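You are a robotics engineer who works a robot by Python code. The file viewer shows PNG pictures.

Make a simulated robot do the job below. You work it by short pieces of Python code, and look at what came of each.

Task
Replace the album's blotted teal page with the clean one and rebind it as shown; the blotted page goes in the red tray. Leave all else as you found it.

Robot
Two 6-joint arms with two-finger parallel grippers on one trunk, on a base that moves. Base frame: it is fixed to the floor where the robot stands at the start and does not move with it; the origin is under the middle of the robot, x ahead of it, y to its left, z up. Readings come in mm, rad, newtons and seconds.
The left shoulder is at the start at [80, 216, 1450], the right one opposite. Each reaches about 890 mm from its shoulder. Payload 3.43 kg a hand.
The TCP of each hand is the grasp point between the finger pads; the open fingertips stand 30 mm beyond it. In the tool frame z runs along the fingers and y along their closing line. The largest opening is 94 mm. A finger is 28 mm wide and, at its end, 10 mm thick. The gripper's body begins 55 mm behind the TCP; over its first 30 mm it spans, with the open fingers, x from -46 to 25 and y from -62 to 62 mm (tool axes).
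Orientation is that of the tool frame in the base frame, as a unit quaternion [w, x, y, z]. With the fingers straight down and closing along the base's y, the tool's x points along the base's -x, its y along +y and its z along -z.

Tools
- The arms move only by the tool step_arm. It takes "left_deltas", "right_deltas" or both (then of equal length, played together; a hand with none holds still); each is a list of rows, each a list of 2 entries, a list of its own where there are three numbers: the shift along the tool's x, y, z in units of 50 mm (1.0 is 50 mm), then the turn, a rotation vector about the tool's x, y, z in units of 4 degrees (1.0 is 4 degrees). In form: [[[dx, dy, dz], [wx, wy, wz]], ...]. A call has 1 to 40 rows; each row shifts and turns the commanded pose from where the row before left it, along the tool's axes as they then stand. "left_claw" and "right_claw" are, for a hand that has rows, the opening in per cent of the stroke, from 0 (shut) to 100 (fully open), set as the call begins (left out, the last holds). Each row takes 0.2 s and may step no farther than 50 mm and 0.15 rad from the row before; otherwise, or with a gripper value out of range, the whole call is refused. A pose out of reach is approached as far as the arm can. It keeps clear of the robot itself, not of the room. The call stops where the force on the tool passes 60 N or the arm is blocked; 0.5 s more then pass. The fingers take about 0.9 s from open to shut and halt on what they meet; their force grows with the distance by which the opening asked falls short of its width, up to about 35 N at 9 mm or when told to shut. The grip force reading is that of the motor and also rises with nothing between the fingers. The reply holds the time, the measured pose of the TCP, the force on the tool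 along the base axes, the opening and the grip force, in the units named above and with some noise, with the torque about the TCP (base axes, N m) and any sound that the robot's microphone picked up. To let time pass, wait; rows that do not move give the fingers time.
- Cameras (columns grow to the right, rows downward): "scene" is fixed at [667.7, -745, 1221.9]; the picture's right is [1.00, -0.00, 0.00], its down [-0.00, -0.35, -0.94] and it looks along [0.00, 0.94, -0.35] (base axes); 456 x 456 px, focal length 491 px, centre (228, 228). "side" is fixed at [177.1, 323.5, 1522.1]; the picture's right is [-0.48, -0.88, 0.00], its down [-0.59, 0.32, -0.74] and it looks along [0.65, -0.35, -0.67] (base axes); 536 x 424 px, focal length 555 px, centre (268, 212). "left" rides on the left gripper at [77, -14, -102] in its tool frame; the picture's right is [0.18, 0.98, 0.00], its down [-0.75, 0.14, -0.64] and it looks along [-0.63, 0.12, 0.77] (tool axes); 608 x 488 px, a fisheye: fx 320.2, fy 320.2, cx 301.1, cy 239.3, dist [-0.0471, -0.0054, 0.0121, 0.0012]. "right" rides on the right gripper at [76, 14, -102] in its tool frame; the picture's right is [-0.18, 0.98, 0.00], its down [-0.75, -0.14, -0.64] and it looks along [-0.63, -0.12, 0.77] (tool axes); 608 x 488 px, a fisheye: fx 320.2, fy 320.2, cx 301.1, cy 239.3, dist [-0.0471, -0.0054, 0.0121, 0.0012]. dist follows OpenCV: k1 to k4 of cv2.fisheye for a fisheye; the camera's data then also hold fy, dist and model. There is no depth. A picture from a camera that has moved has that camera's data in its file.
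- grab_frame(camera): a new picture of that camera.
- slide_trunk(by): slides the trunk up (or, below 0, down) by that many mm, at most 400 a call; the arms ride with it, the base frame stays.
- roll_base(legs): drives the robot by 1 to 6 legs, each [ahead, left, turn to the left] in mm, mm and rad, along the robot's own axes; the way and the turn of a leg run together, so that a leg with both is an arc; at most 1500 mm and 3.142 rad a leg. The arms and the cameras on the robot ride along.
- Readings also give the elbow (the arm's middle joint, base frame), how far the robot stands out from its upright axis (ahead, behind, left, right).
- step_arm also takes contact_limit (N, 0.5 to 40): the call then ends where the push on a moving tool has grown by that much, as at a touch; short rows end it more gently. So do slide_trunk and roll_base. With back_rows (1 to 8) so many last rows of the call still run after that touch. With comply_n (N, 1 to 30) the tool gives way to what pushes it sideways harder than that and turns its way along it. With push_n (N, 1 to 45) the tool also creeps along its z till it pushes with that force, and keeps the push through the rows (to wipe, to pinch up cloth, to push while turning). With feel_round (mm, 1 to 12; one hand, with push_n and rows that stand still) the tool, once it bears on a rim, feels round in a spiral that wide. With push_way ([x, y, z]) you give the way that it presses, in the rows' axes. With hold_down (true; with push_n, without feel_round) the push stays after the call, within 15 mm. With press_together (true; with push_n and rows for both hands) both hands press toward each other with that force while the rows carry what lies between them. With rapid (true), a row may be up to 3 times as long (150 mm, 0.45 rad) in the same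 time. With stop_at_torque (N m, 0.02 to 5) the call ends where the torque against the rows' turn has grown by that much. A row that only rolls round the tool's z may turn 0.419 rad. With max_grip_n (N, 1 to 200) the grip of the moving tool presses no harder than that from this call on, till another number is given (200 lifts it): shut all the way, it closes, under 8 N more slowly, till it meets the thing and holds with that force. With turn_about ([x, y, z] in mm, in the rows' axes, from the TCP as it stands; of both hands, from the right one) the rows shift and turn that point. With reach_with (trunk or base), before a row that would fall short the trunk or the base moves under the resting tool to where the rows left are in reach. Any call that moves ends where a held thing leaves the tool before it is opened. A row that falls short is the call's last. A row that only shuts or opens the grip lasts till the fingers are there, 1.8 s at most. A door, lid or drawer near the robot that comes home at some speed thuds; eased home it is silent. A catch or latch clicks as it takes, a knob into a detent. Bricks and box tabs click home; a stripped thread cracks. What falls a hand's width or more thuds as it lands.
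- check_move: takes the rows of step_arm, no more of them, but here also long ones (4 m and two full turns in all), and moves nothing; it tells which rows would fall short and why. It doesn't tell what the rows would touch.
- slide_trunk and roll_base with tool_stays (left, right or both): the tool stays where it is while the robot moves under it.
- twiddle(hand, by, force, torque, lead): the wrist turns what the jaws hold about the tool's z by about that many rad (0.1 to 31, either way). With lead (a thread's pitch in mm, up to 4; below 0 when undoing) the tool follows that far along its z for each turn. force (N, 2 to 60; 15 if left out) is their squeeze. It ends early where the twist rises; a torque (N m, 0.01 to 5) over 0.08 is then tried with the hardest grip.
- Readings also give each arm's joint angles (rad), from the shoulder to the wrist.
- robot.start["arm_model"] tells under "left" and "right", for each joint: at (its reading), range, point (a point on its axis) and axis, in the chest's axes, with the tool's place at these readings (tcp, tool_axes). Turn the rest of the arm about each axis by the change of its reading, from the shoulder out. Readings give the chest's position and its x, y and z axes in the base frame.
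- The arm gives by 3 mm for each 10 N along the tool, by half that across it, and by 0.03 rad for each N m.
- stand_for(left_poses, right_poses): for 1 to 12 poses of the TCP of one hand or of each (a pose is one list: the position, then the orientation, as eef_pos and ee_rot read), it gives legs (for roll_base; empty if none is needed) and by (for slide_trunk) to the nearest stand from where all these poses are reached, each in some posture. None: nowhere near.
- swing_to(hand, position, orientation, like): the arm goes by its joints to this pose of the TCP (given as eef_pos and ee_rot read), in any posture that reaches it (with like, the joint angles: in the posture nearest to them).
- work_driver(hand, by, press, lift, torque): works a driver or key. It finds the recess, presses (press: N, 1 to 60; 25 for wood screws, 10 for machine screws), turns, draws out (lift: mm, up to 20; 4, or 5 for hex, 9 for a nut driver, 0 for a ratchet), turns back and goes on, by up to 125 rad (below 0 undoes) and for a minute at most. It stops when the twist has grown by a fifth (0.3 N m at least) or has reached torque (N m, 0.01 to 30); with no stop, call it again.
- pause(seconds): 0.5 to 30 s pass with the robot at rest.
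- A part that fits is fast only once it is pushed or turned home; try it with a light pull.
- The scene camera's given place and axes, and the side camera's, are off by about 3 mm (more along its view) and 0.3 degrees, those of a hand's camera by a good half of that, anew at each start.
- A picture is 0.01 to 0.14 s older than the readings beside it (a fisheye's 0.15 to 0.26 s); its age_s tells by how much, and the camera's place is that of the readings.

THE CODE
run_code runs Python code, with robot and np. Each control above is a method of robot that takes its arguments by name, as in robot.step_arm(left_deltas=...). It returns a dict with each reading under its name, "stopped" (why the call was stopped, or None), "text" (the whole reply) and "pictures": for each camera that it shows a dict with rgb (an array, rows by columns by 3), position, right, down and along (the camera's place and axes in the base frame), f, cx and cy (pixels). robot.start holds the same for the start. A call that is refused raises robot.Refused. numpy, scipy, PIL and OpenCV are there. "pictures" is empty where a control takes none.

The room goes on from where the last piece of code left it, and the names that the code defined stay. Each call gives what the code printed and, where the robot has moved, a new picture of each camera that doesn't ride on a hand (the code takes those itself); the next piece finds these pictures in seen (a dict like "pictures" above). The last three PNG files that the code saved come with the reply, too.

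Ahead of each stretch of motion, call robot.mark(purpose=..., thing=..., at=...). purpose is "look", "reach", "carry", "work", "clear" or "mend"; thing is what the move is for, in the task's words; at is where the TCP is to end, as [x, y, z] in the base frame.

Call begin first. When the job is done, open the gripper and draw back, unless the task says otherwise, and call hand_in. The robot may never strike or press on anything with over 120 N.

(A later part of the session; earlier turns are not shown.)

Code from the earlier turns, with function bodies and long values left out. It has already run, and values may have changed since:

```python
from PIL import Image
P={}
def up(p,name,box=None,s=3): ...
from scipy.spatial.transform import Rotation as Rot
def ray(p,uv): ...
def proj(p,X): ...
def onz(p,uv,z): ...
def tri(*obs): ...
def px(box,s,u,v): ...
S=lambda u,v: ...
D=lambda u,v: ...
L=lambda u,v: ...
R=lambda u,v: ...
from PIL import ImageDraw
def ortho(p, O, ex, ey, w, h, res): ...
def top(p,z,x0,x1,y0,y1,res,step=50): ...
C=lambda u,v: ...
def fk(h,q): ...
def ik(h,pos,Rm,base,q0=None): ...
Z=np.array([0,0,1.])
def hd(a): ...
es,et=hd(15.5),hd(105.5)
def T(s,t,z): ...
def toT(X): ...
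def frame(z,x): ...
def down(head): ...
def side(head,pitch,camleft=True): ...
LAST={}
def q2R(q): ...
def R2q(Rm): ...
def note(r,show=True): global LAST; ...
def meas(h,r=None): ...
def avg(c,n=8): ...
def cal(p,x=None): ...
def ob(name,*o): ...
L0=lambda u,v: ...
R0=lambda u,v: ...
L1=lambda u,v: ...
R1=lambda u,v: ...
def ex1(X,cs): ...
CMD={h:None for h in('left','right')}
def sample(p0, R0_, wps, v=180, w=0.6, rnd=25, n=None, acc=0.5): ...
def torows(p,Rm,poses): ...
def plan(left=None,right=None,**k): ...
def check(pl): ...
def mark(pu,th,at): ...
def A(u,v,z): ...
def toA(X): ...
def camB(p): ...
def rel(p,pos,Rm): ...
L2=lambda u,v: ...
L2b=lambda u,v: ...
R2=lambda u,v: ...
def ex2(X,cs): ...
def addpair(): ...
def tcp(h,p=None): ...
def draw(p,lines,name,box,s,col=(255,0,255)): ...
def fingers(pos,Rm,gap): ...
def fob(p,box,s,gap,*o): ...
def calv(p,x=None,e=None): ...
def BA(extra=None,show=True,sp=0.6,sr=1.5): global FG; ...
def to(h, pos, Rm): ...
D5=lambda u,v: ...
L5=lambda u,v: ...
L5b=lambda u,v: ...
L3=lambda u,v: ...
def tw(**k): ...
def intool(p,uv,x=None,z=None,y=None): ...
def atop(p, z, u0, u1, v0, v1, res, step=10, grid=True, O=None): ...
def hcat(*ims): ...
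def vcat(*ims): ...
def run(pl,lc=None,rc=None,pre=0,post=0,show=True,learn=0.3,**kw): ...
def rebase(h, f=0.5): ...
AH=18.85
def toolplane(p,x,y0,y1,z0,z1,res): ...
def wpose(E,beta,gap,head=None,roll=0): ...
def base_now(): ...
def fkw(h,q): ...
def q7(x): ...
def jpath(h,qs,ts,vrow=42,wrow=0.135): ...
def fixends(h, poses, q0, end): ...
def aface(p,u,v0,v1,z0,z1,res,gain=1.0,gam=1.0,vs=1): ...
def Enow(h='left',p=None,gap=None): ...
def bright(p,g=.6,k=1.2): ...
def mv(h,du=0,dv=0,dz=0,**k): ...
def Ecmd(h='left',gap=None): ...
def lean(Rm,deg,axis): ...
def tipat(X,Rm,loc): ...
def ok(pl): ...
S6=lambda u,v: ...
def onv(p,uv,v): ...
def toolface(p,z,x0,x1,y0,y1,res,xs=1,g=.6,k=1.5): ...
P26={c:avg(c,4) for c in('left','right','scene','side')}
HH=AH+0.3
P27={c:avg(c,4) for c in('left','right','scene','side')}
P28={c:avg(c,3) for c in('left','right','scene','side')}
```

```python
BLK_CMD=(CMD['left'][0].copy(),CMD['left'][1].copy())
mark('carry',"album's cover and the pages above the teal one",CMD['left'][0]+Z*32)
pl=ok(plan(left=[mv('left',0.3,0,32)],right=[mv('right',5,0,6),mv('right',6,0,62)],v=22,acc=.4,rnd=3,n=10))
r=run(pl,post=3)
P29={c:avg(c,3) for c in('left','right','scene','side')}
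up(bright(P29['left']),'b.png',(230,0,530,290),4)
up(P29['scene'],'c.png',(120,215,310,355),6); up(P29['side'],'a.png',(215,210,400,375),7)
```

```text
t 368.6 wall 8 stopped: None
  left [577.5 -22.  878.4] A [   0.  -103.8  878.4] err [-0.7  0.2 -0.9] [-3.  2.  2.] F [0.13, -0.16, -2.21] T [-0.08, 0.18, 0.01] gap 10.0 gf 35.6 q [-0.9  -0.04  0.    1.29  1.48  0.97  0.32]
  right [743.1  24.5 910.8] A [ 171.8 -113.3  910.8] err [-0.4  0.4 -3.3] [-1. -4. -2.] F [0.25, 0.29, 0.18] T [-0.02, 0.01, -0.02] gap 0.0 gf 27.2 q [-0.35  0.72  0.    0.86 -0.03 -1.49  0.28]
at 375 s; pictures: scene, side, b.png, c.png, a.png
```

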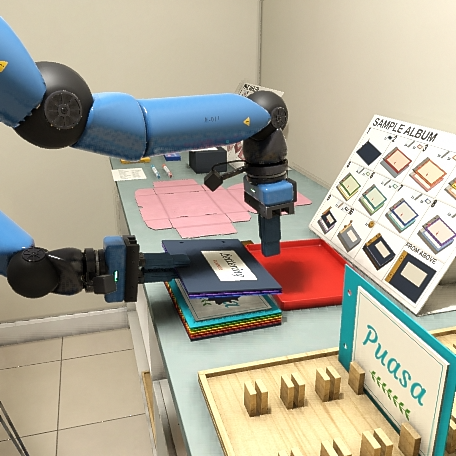

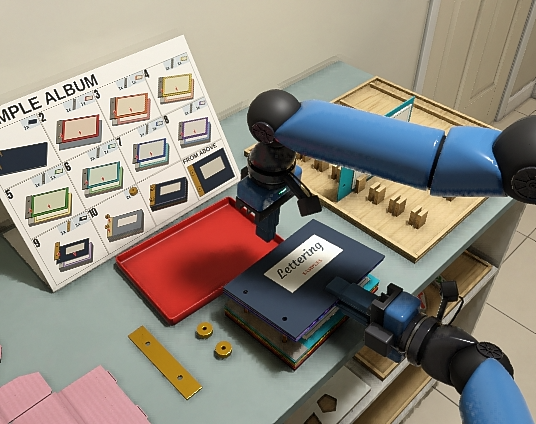

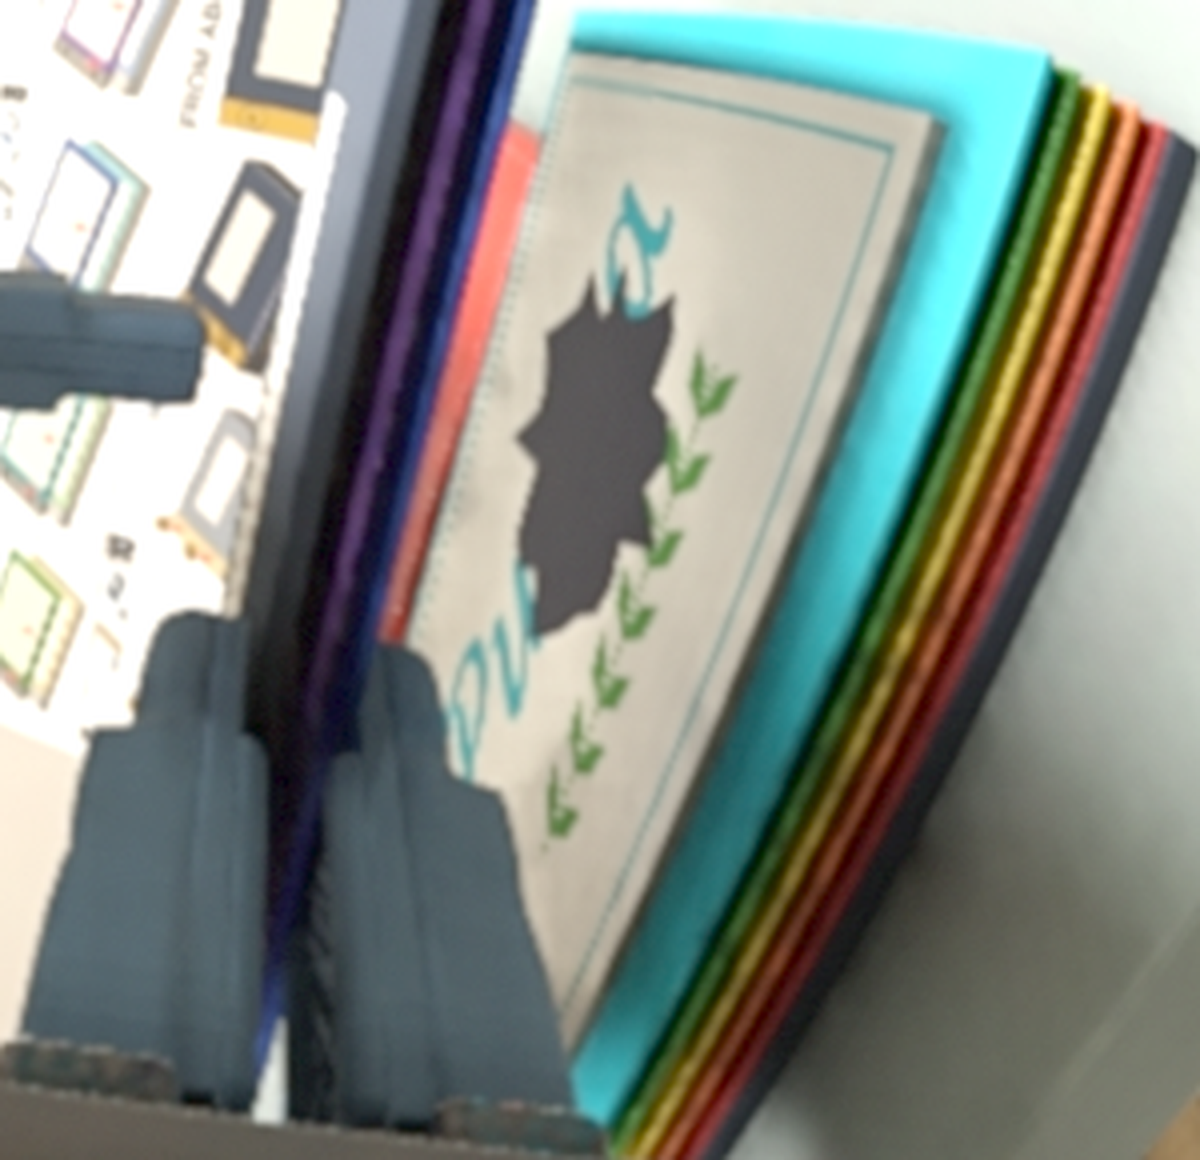

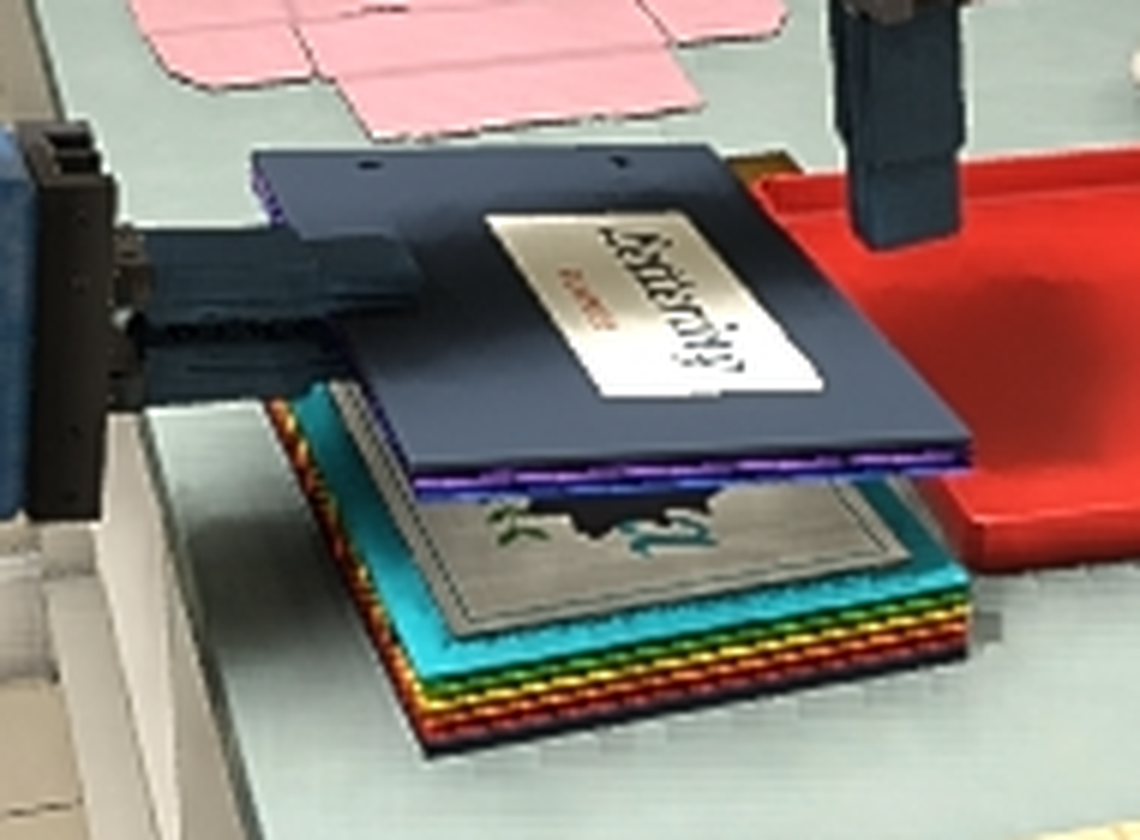

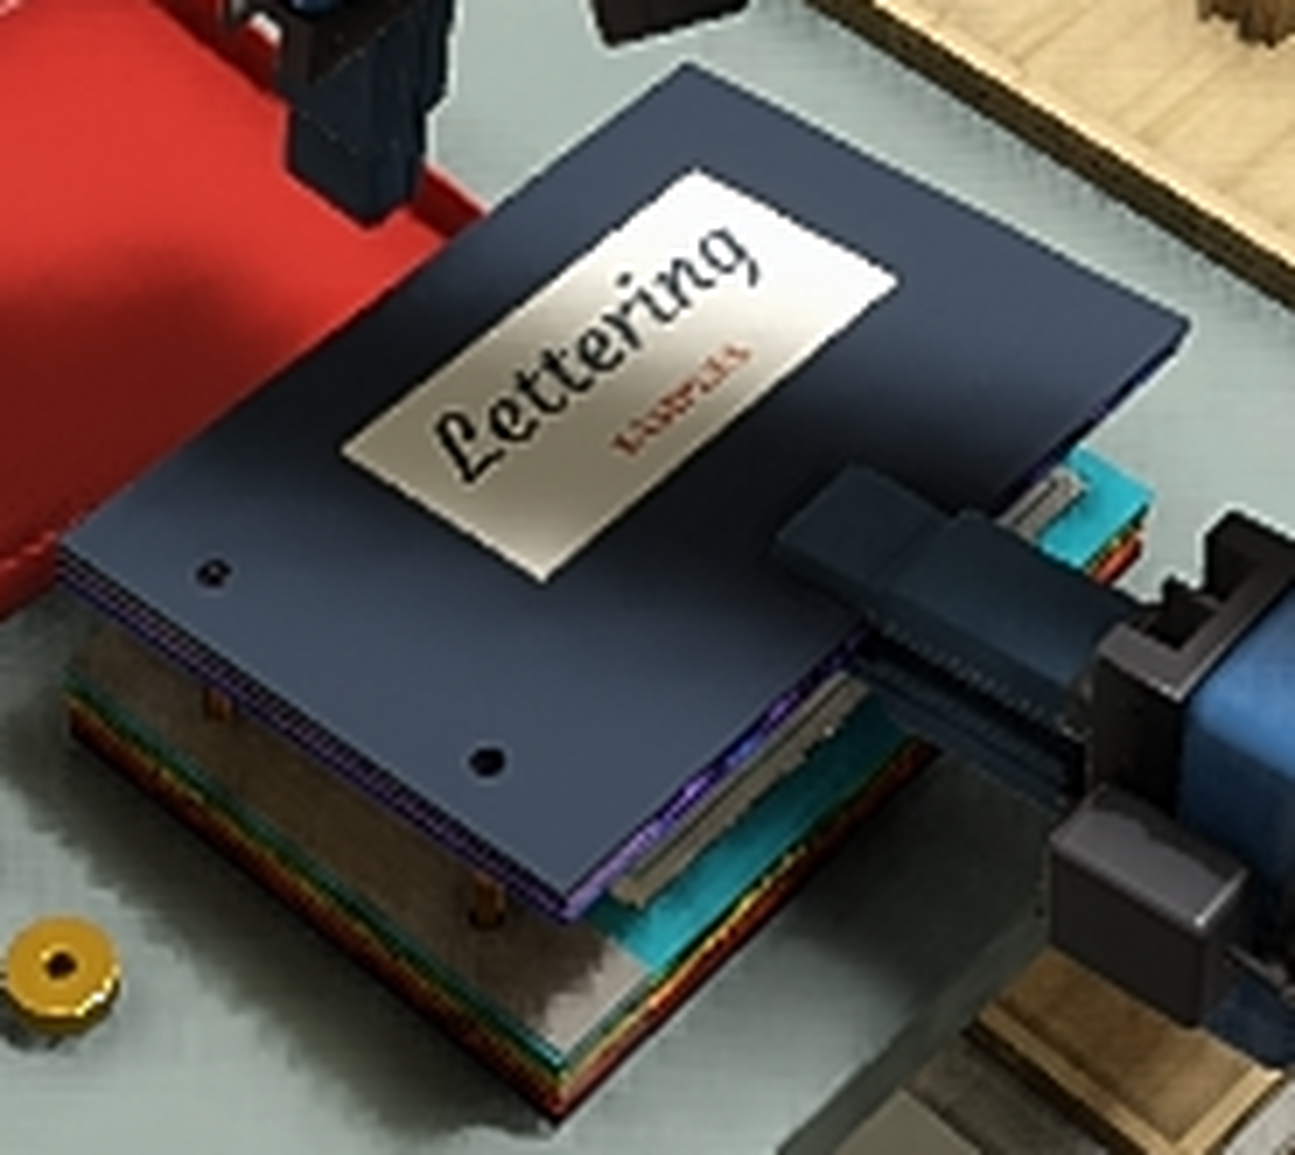

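```python
def ttop(p,z,s0,s1,t0,t1,res,step=20):
    im=Image.fromarray(ortho(p,T(s1,t1,z),-et,-es,t1-t0,s1-s0,res)); d=ImageDraw.Draw(im)
    for s in np.arange(np.ceil(s0/step)*step,s1+.1,step):
        y=(s1-s)/res; d.text((2,y-5),str(int(s)),fill=(255,0,255))
        for t in np.arange(np.ceil(t0/step)*step,t1+.1,step):
            x=(t1-t)/res; d.line([(x-3,y),(x+3,y)],fill=(255,0,255)); d.line([(x,y-3),(x,y+3)],fill=(255,0,255))
    for t in np.arange(np.ceil(t0/step)*step,t1+.1,step): d.text(((t1-t)/res-8,2),str(int(t)),fill=(255,0,255))
    return im
ttop(calv(P['left']),800.3,-40,200,40,400,.33).save('a.png'); ttop(cal(P29['side']),800.3,-40,280,40,400,.33).save('b.png')
PK=wpose(T(-18,203,800.6),-0.6,10,head=15.5)
print(ik('left',*PK,base_now()))
```

```text
[array([ 0.06, -0.38,  1.19, -0.09,  0.78,  1.64])]
at 375 s; pictures: a.png, b.png
```

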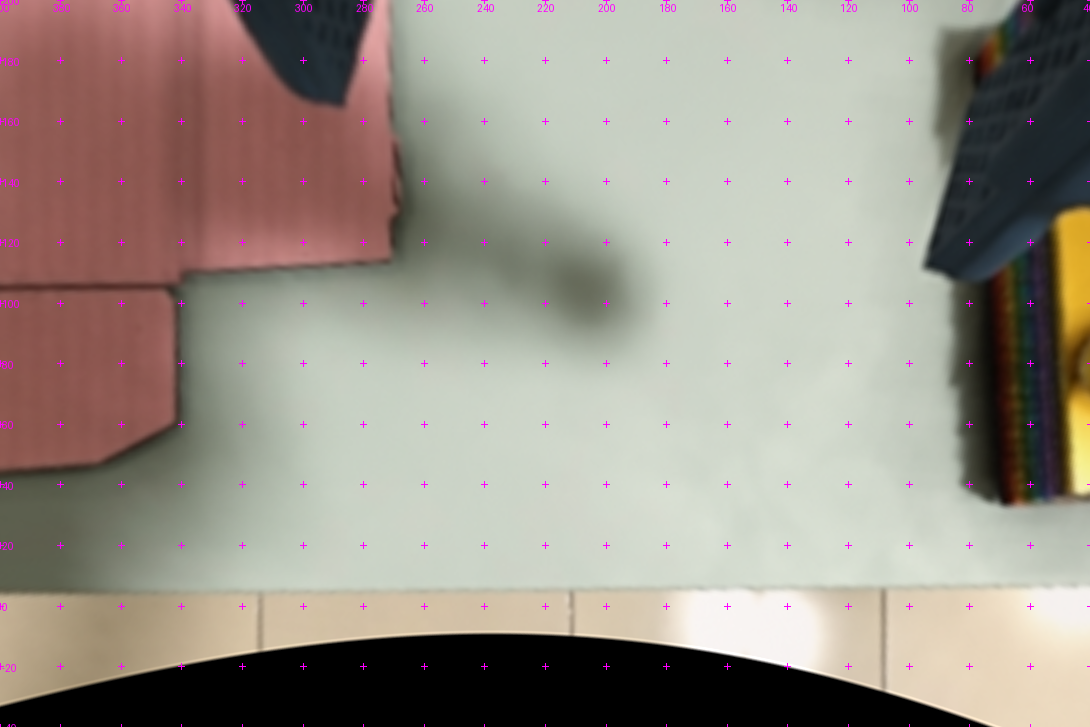

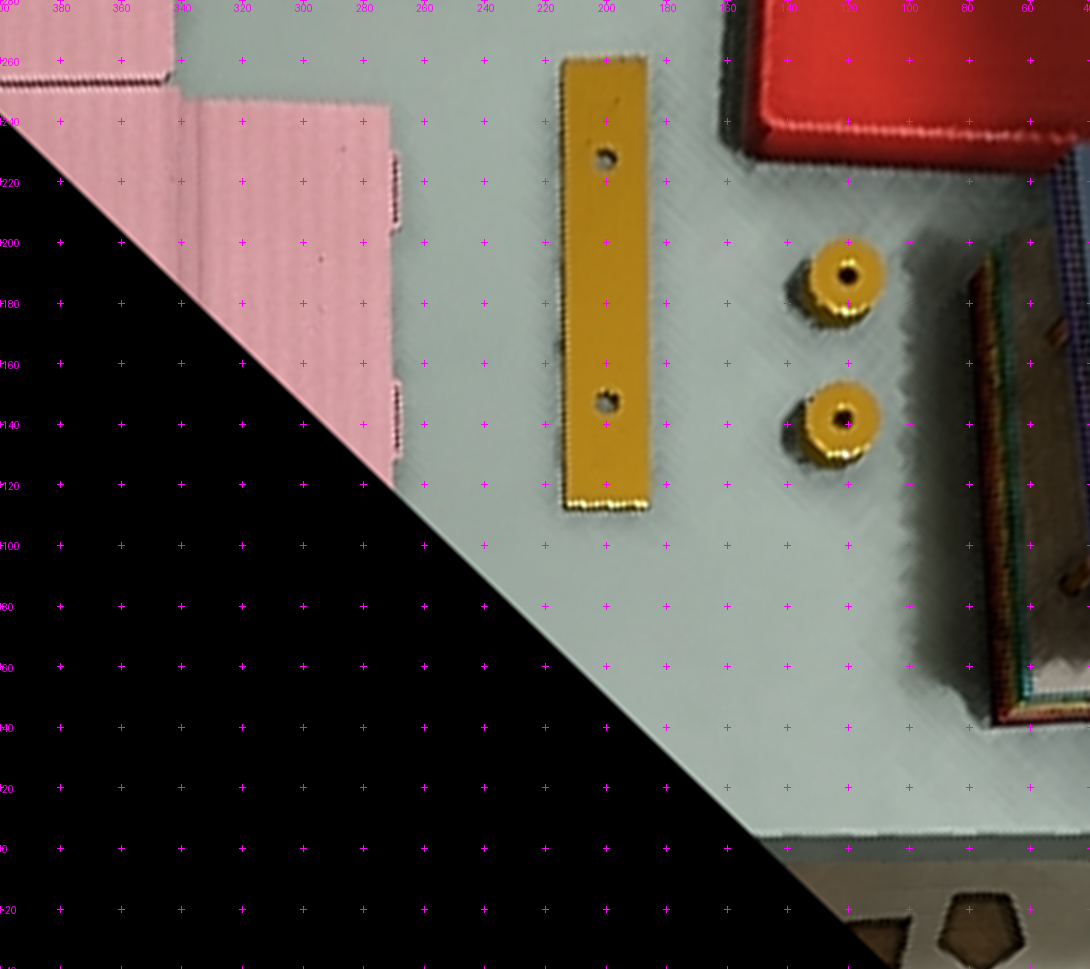

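```python
PK=wpose(T(-14,203,800.4),-0.6,10,head=16.2)
mark('carry',"album's cover and the pages above the teal one",PK[0])
pl=ok(plan(left=[wpose(A(27,-98,880),2,10,HH),wpose(T(-5,150,872),-.6,10,head=17),wpose(T(-14,203,850),-.6,10,head=16.2),wpose(T(-14,203,807),-.6,10,head=16.2)],v=85,w=.3,acc=.7,rnd=25))
r=run(pl)
up(avg('side',2),'a.png',(100,280,330,424),5); up(bright(avg('left',2)),'b.png',s=2)
```

```text
t 380.3 wall 10 stopped: None
  left [433.  183.2 812.9] A [-70.4 137.1 812.9] err [-0.4 -0.3  1. ] [-5.  7. -3.] F [0.1, 0.1, -3.4] T [-0.05, 0.15, 0.0] gap 10.0 gf 34.8 q [ 0.04 -0.4   0.    1.24 -0.04  0.74  1.61]
at 383 s; pictures: scene, side, a.png, b.png
```

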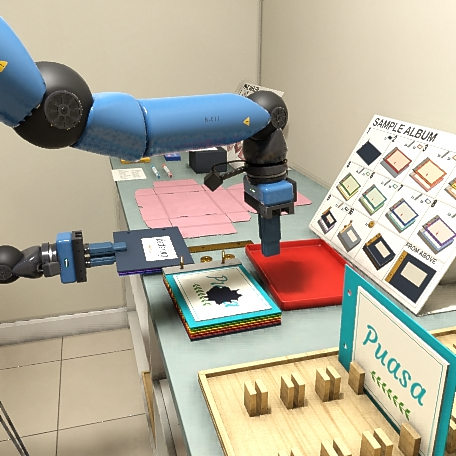

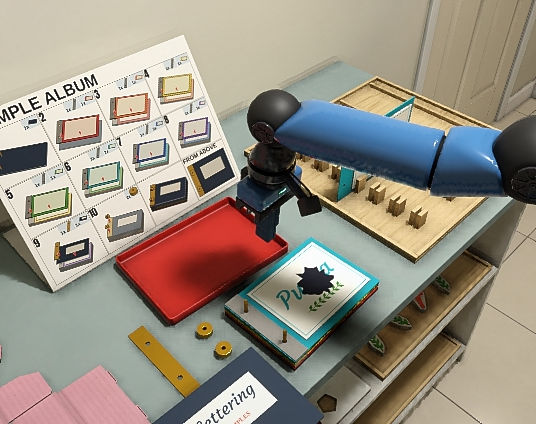

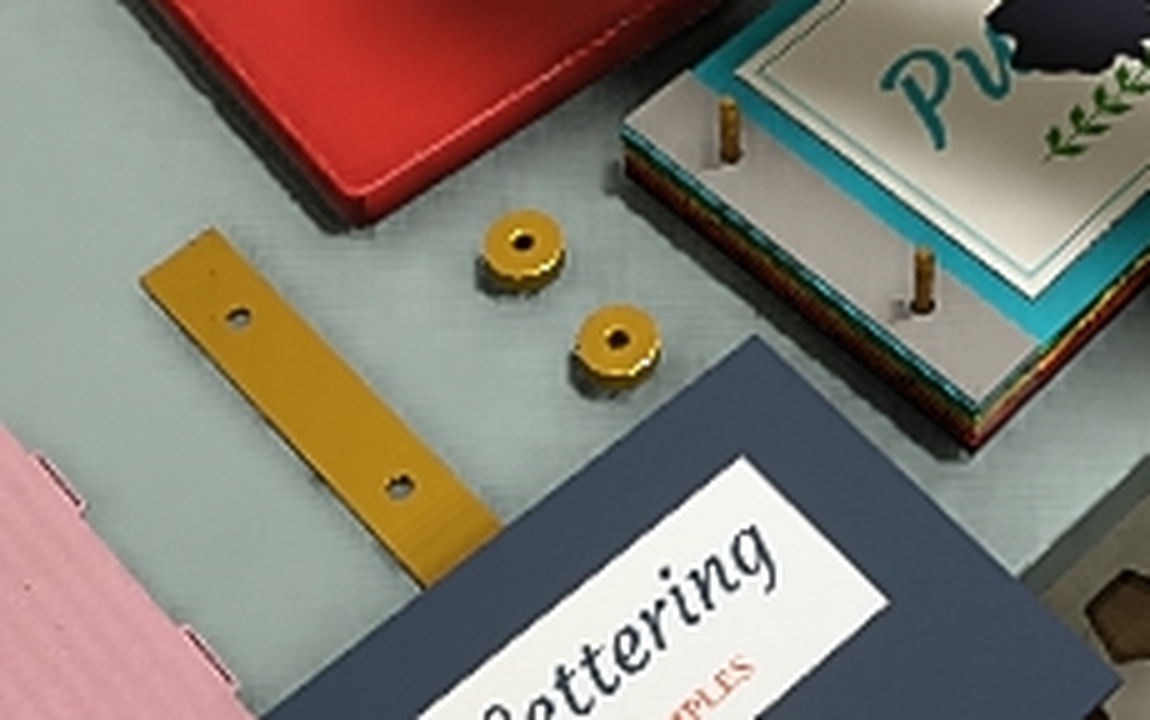

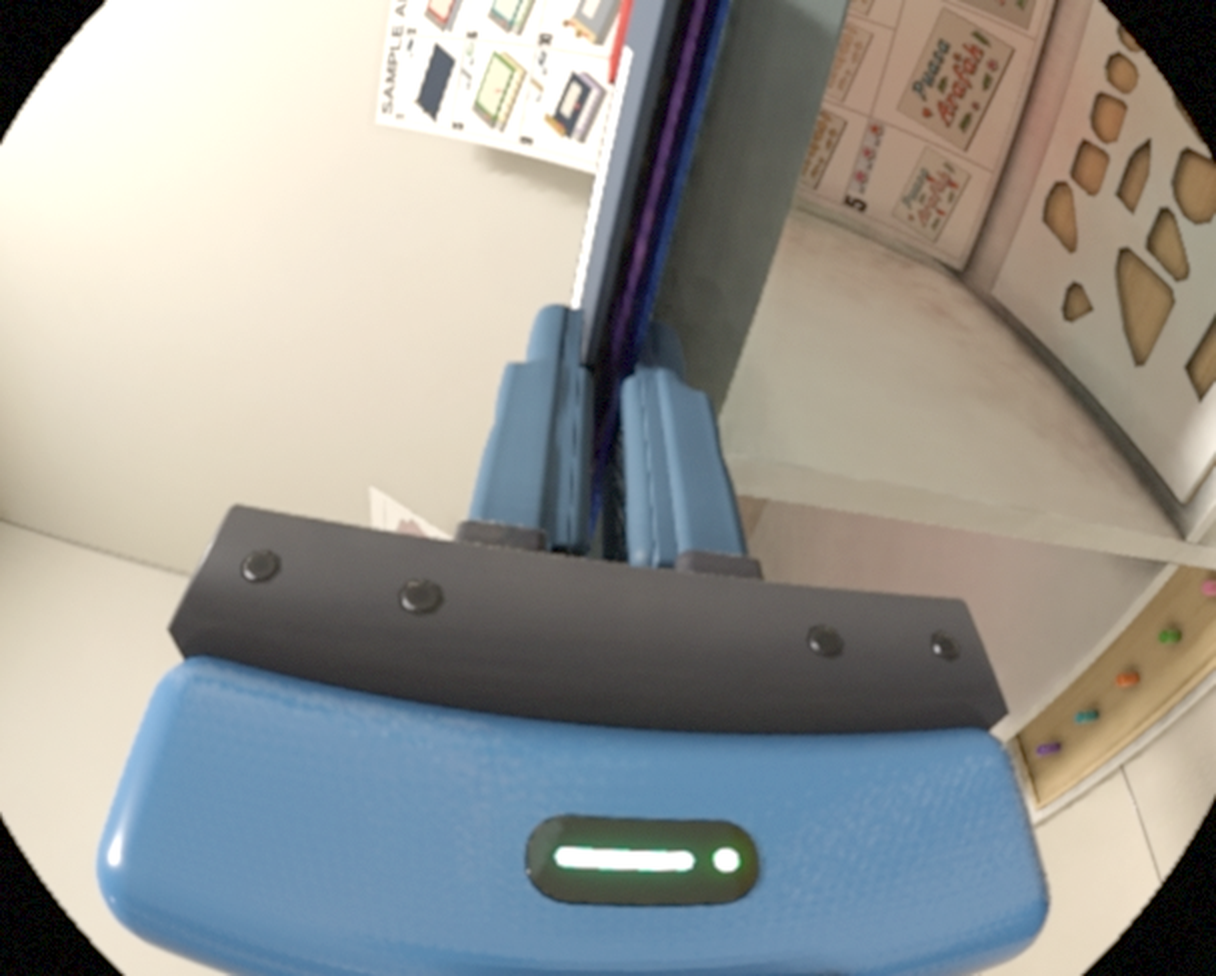

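```python
r=run(plan(left=[mv('left',0,0,-8.5)],v=9,acc=.2),contact_limit=2.2,post=0)
r=note(robot.pause(seconds=0.5),False); print(r['left_mean force'],r['left_wrist_torque'],toT(Enow()),toT(Ecmd()))
```

```text
t 386.8 wall 7 stopped: stopped in row 6 (left hand): the force on the tool changed by as much as was asked; the commanded pose now lies on the row's line, as far along as the tool got
  left [432.7 183.  805.2] A [-70.8 137.  805.2] err [-0.7 -0.5 -0. ] [ 2. -0. -5.] F [-0.5, -0.3, 1.3] T [0.04, 0.02, 0.05] gap 10.0 gf 34.6 q [ 0.04 -0.37  0.    1.18 -0.04  0.77  1.6 ]
[0.77, -0.33, 1.02] [0.06, -0.02, -0.04] [-14.3 202.2 799.9] [-14.  203.  800.1]
at 388 s; pictures: scene, side
```

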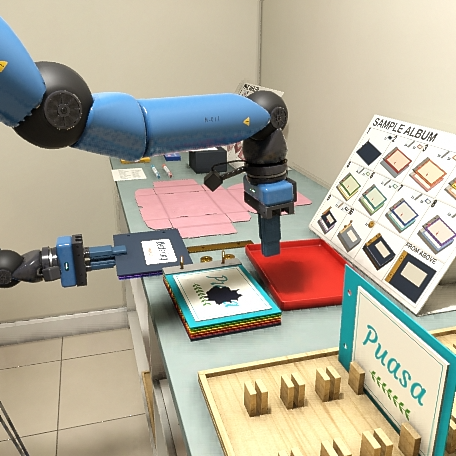

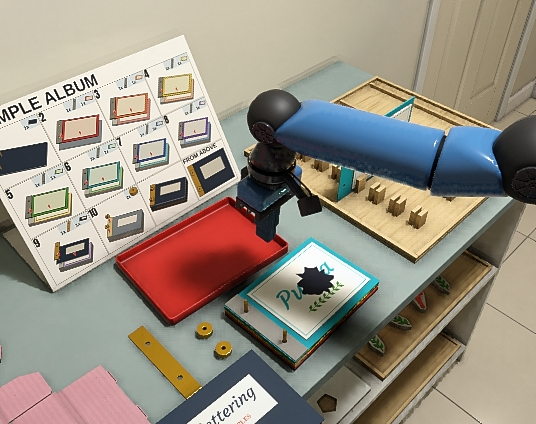

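```python
PK_CMD=(CMD['left'][0].copy(),CMD['left'][1].copy())
mark('clear',"album's cover and the pages above the teal one",CMD['left'][0]-50*es)
p,Rm=CMD['left']
r=run(plan(left=[(p-44*hd(16.2),Rm)],v=70,acc=.3),lc=22,pre=2)
P30=avg('left',4)
rebase('right',0.4)
GAP=22
mark('reach',"spacer on the blotted teal page",A(78,-14,892))
pl=ok(plan(left=[wpose(T(-55,90,830),12,GAP,head=17),wpose(A(-45,-104,835),35,GAP)],right=[(A(78,-14,905),down(AH)),(A(78,-14,890),down(AH))],v=140,w=.5,rnd=25))
r=run(pl,rc=34)
P31={c:avg(c,8) for c in('left','right','scene','side')}
up(P31['right'],'a.png',s=2); atop(cal(P31['right']),826.3,-5,150,-60,15,.13).save('b.png'); up(bright(P30),'c.png',s=2)
```

```text
t 391.4 wall 4 stopped: None
  left [390.  172.4 805. ] A [-114.6  140.8  805. ] err [-1.1  1.2 -0.2] [ 0.  0. -6.] F [-0.2, -0.5, 0.3] T [0.01, 0.01, 0.04] gap 22.2 gf 0.0 q [ 0.06 -0.46  0.    1.22 -0.08  0.82  1.62]
t 394.3 wall 3 stopped: None
  left [516.9 -40.6 864.5] A [ -63.3 -101.8  864.5] err [-0.9  2.   3.1] [-1.  2.  1.] F [0.7, -0.4, 0.7] T [0.03, -0.01, -0.01] gap 22.2 gf 0.0 q [-0.97 -0.16  0.    1.67  2.24  1.1  -0.28]
  right [622.7  88.7 888. ] A [ 78.6 -13.6 888. ] err [ 0.4  0.5 -2. ] [-2. -2.  3.] F [0.0, 0.5, -1.2] T [0.01, 0.0, -0.03] gap 34.2 gf 0.0 q [-0.56  0.6   0.    1.   -0.   -1.6   0.5 ]
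at 394 s; pictures: scene, side, a.png, b.png, c.png
```

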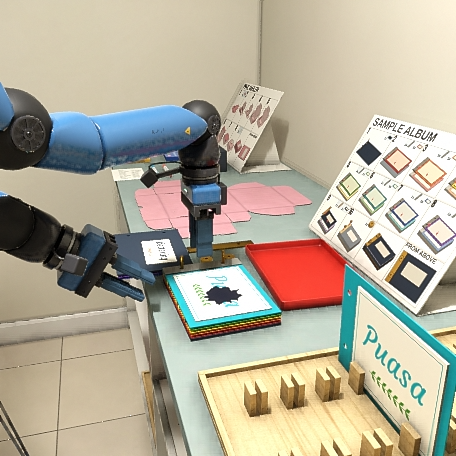

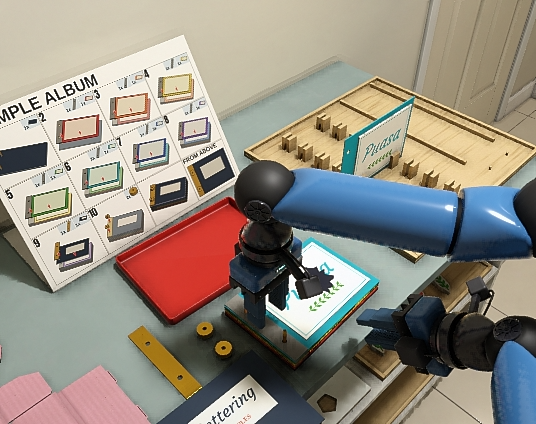

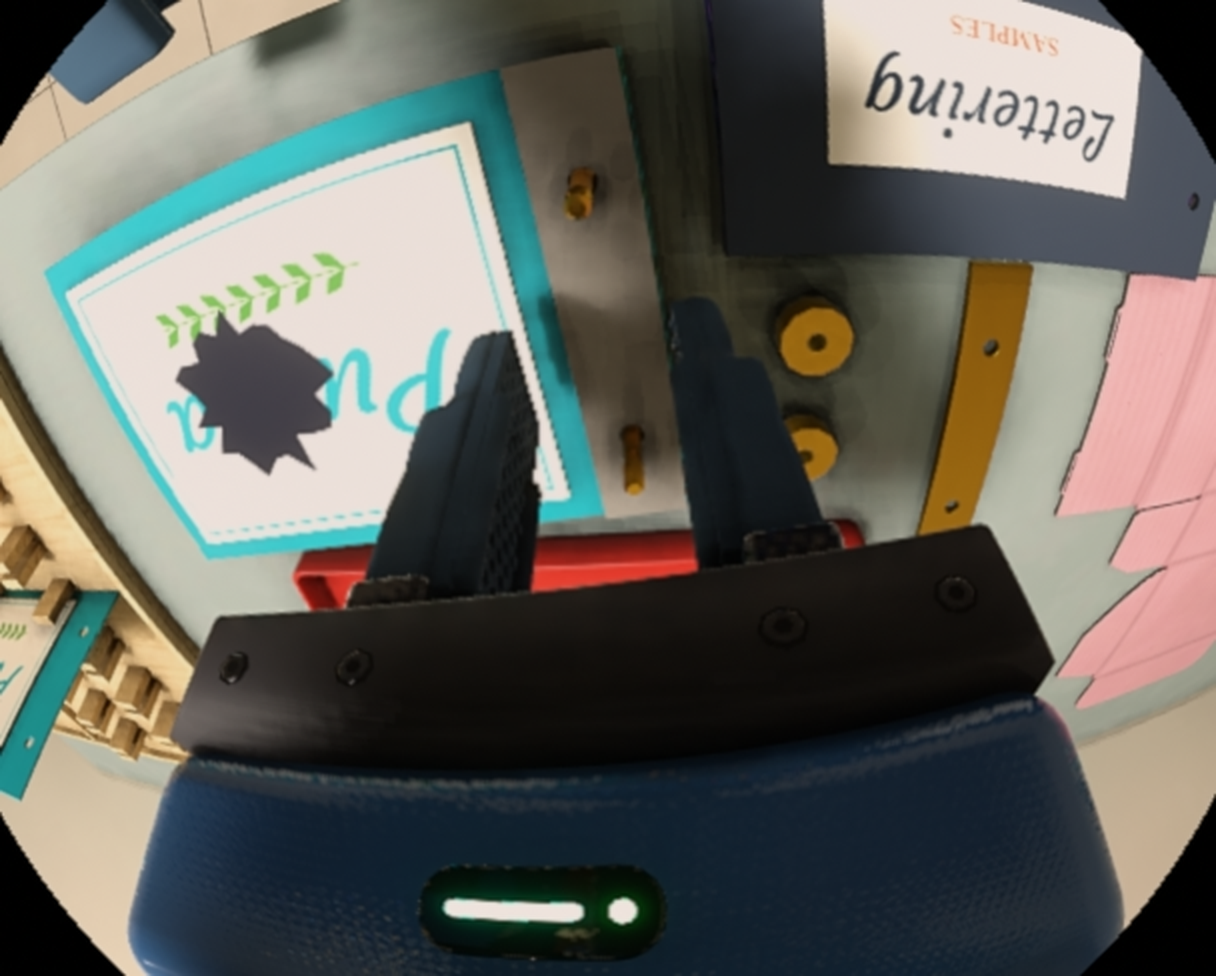

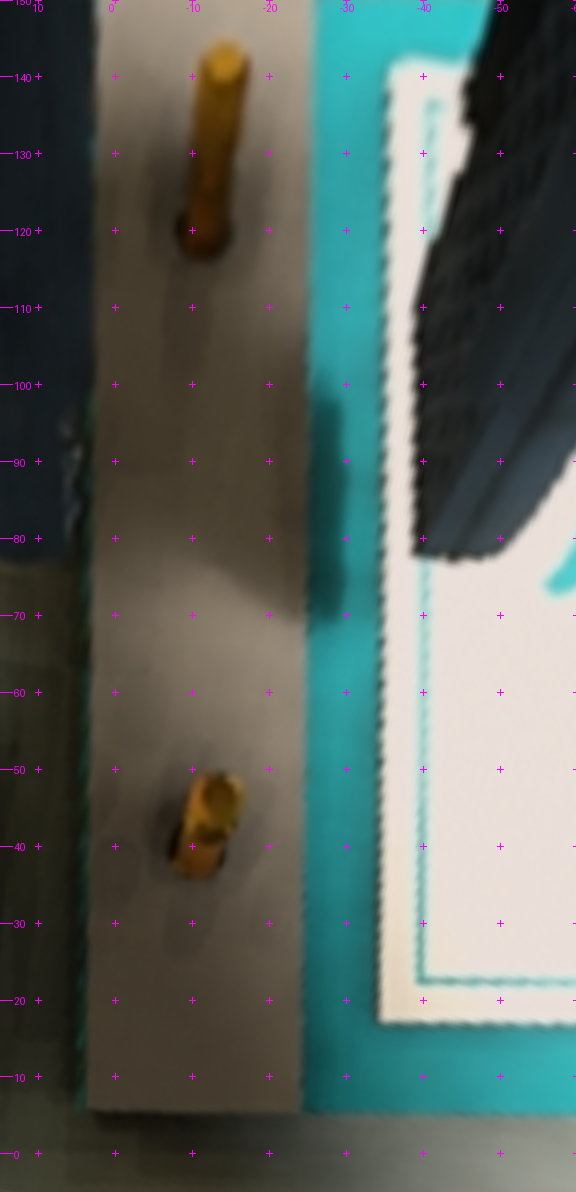

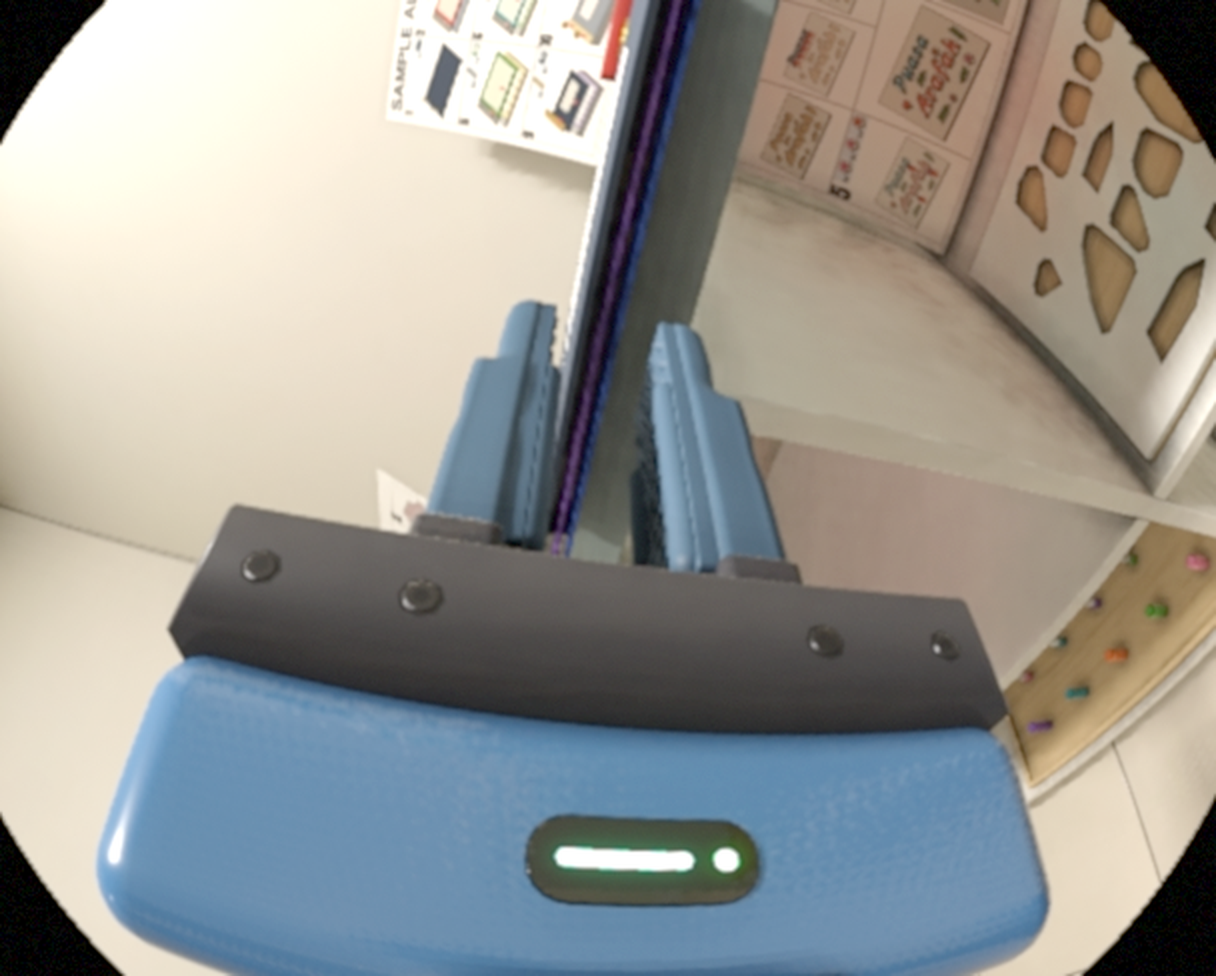

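```python
pr,Rr=tcp('right',P31['right']); print(toA(pr),np.degrees(np.arctan2(-Rr[1,0],-Rr[0,0])),Rr[:,2])
p,Rm=CMD['right']
dyaw=(AH-0.67)-np.degrees(np.arctan2(-Rr[1,0],-Rr[0,0]))
Rn=Rot.from_euler('z',dyaw,degrees=True).as_matrix()@Rm
d=A(78.5,-10.0,858.5)-pr
r=run(plan(right=[(p+d+Z*14,Rn),(p+d,Rn)],v=50,rnd=5),rc=30,post=1)
P32=avg('right',10); print(toA(tcp('right',P32)[0]))
up(bright(P32,.8,1.1),'a.png',(215,120,385,260),7); atop(cal(P32),826.3,30,130,-50,25,.1).save('b.png')
```

```text
[ 76.2 -12.7 888.1] 18.960816295531302 [ 0.002  0.001 -1.   ]
t 395.8 wall 2 stopped: None
  right [623.   91.  857.5] A [ 79.6 -11.5 857.5] err [-0.6 -0.5 -2.9] [-4. -3.  6.] F [0.7, -0.8, 1.9] T [-0.05, -0.02, 0.04] gap 29.8 gf 0.1 q [-0.56  0.63  0.    0.85 -0.   -1.48  0.52]
[ 78.2 -10.4 857.5]
at 396 s; pictures: scene, side, a.png, b.png
```

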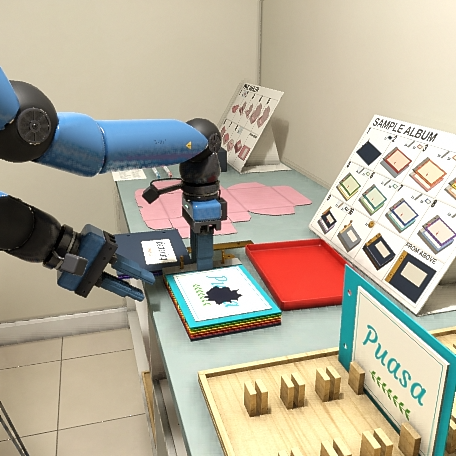

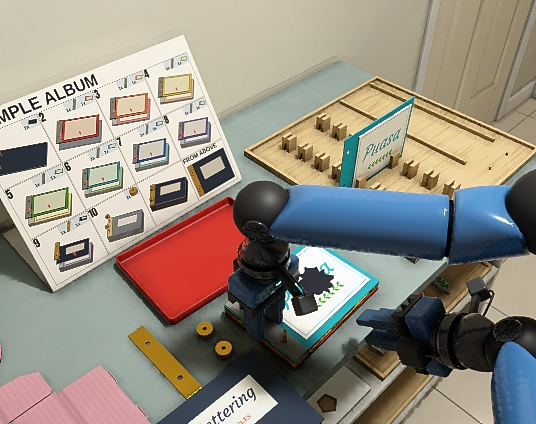

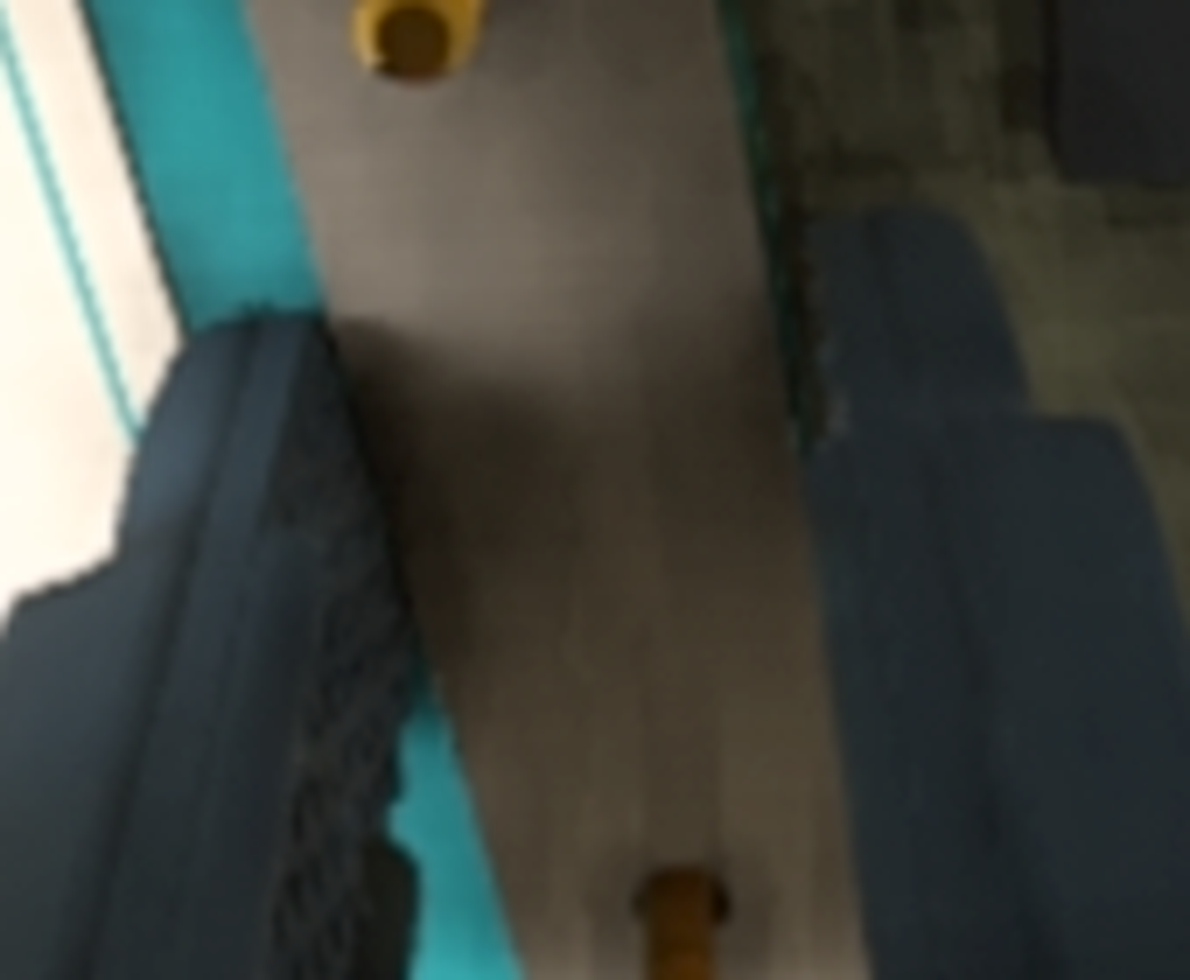

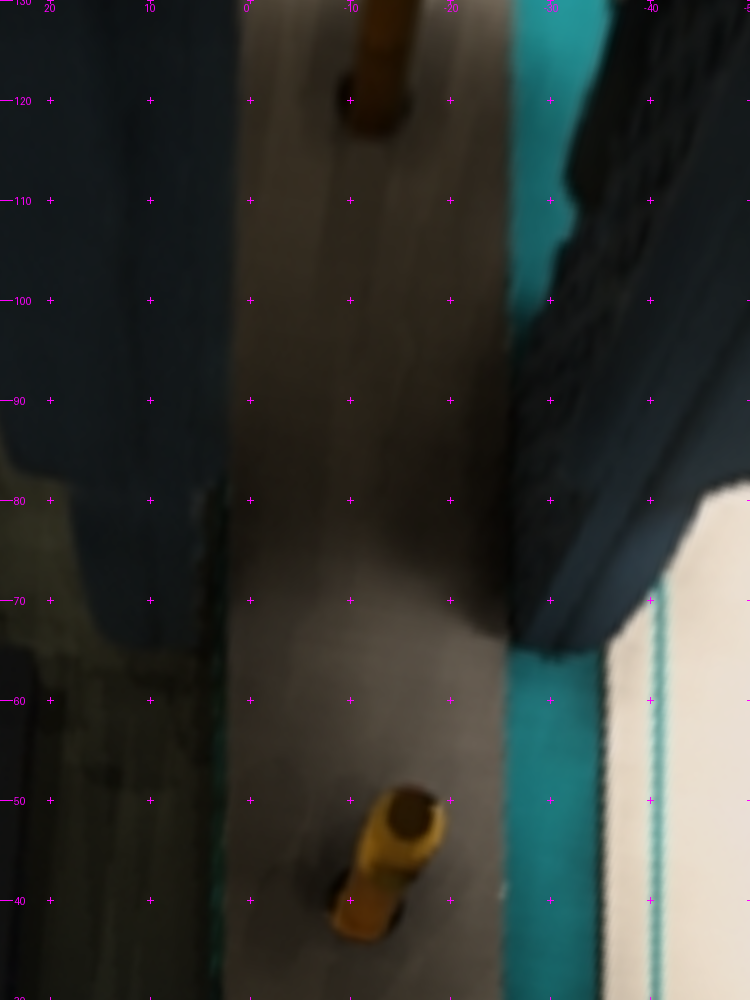

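```python
r=run(plan(right=[mv('right',0,0,-2.5)],v=6,acc=.2),post=3)
P33=avg('right',10); print(toA(tcp('right',P33)[0]))
up(bright(P33,.8,1.1),'a.png',(215,120,385,260),7); atop(cal(P33),828,30,130,-50,25,.1).save('b.png')
```

```text
t 397.3 wall 6 stopped: None
  right [623.2  91.1 857.3] A [ 79.8 -11.5 857.3] err [-0.4 -0.4 -0.6] [-4. -3.  6.] F [-0.62, -0.08, 4.65] T [-0.13, -0.03, -0.03] gap 29.8 gf 0.2 q [-0.56  0.63  0.    0.84 -0.   -1.47  0.52]
[ 78.4 -10.4 857.3]
at 397 s; pictures: scene, side, a.png, b.png
```

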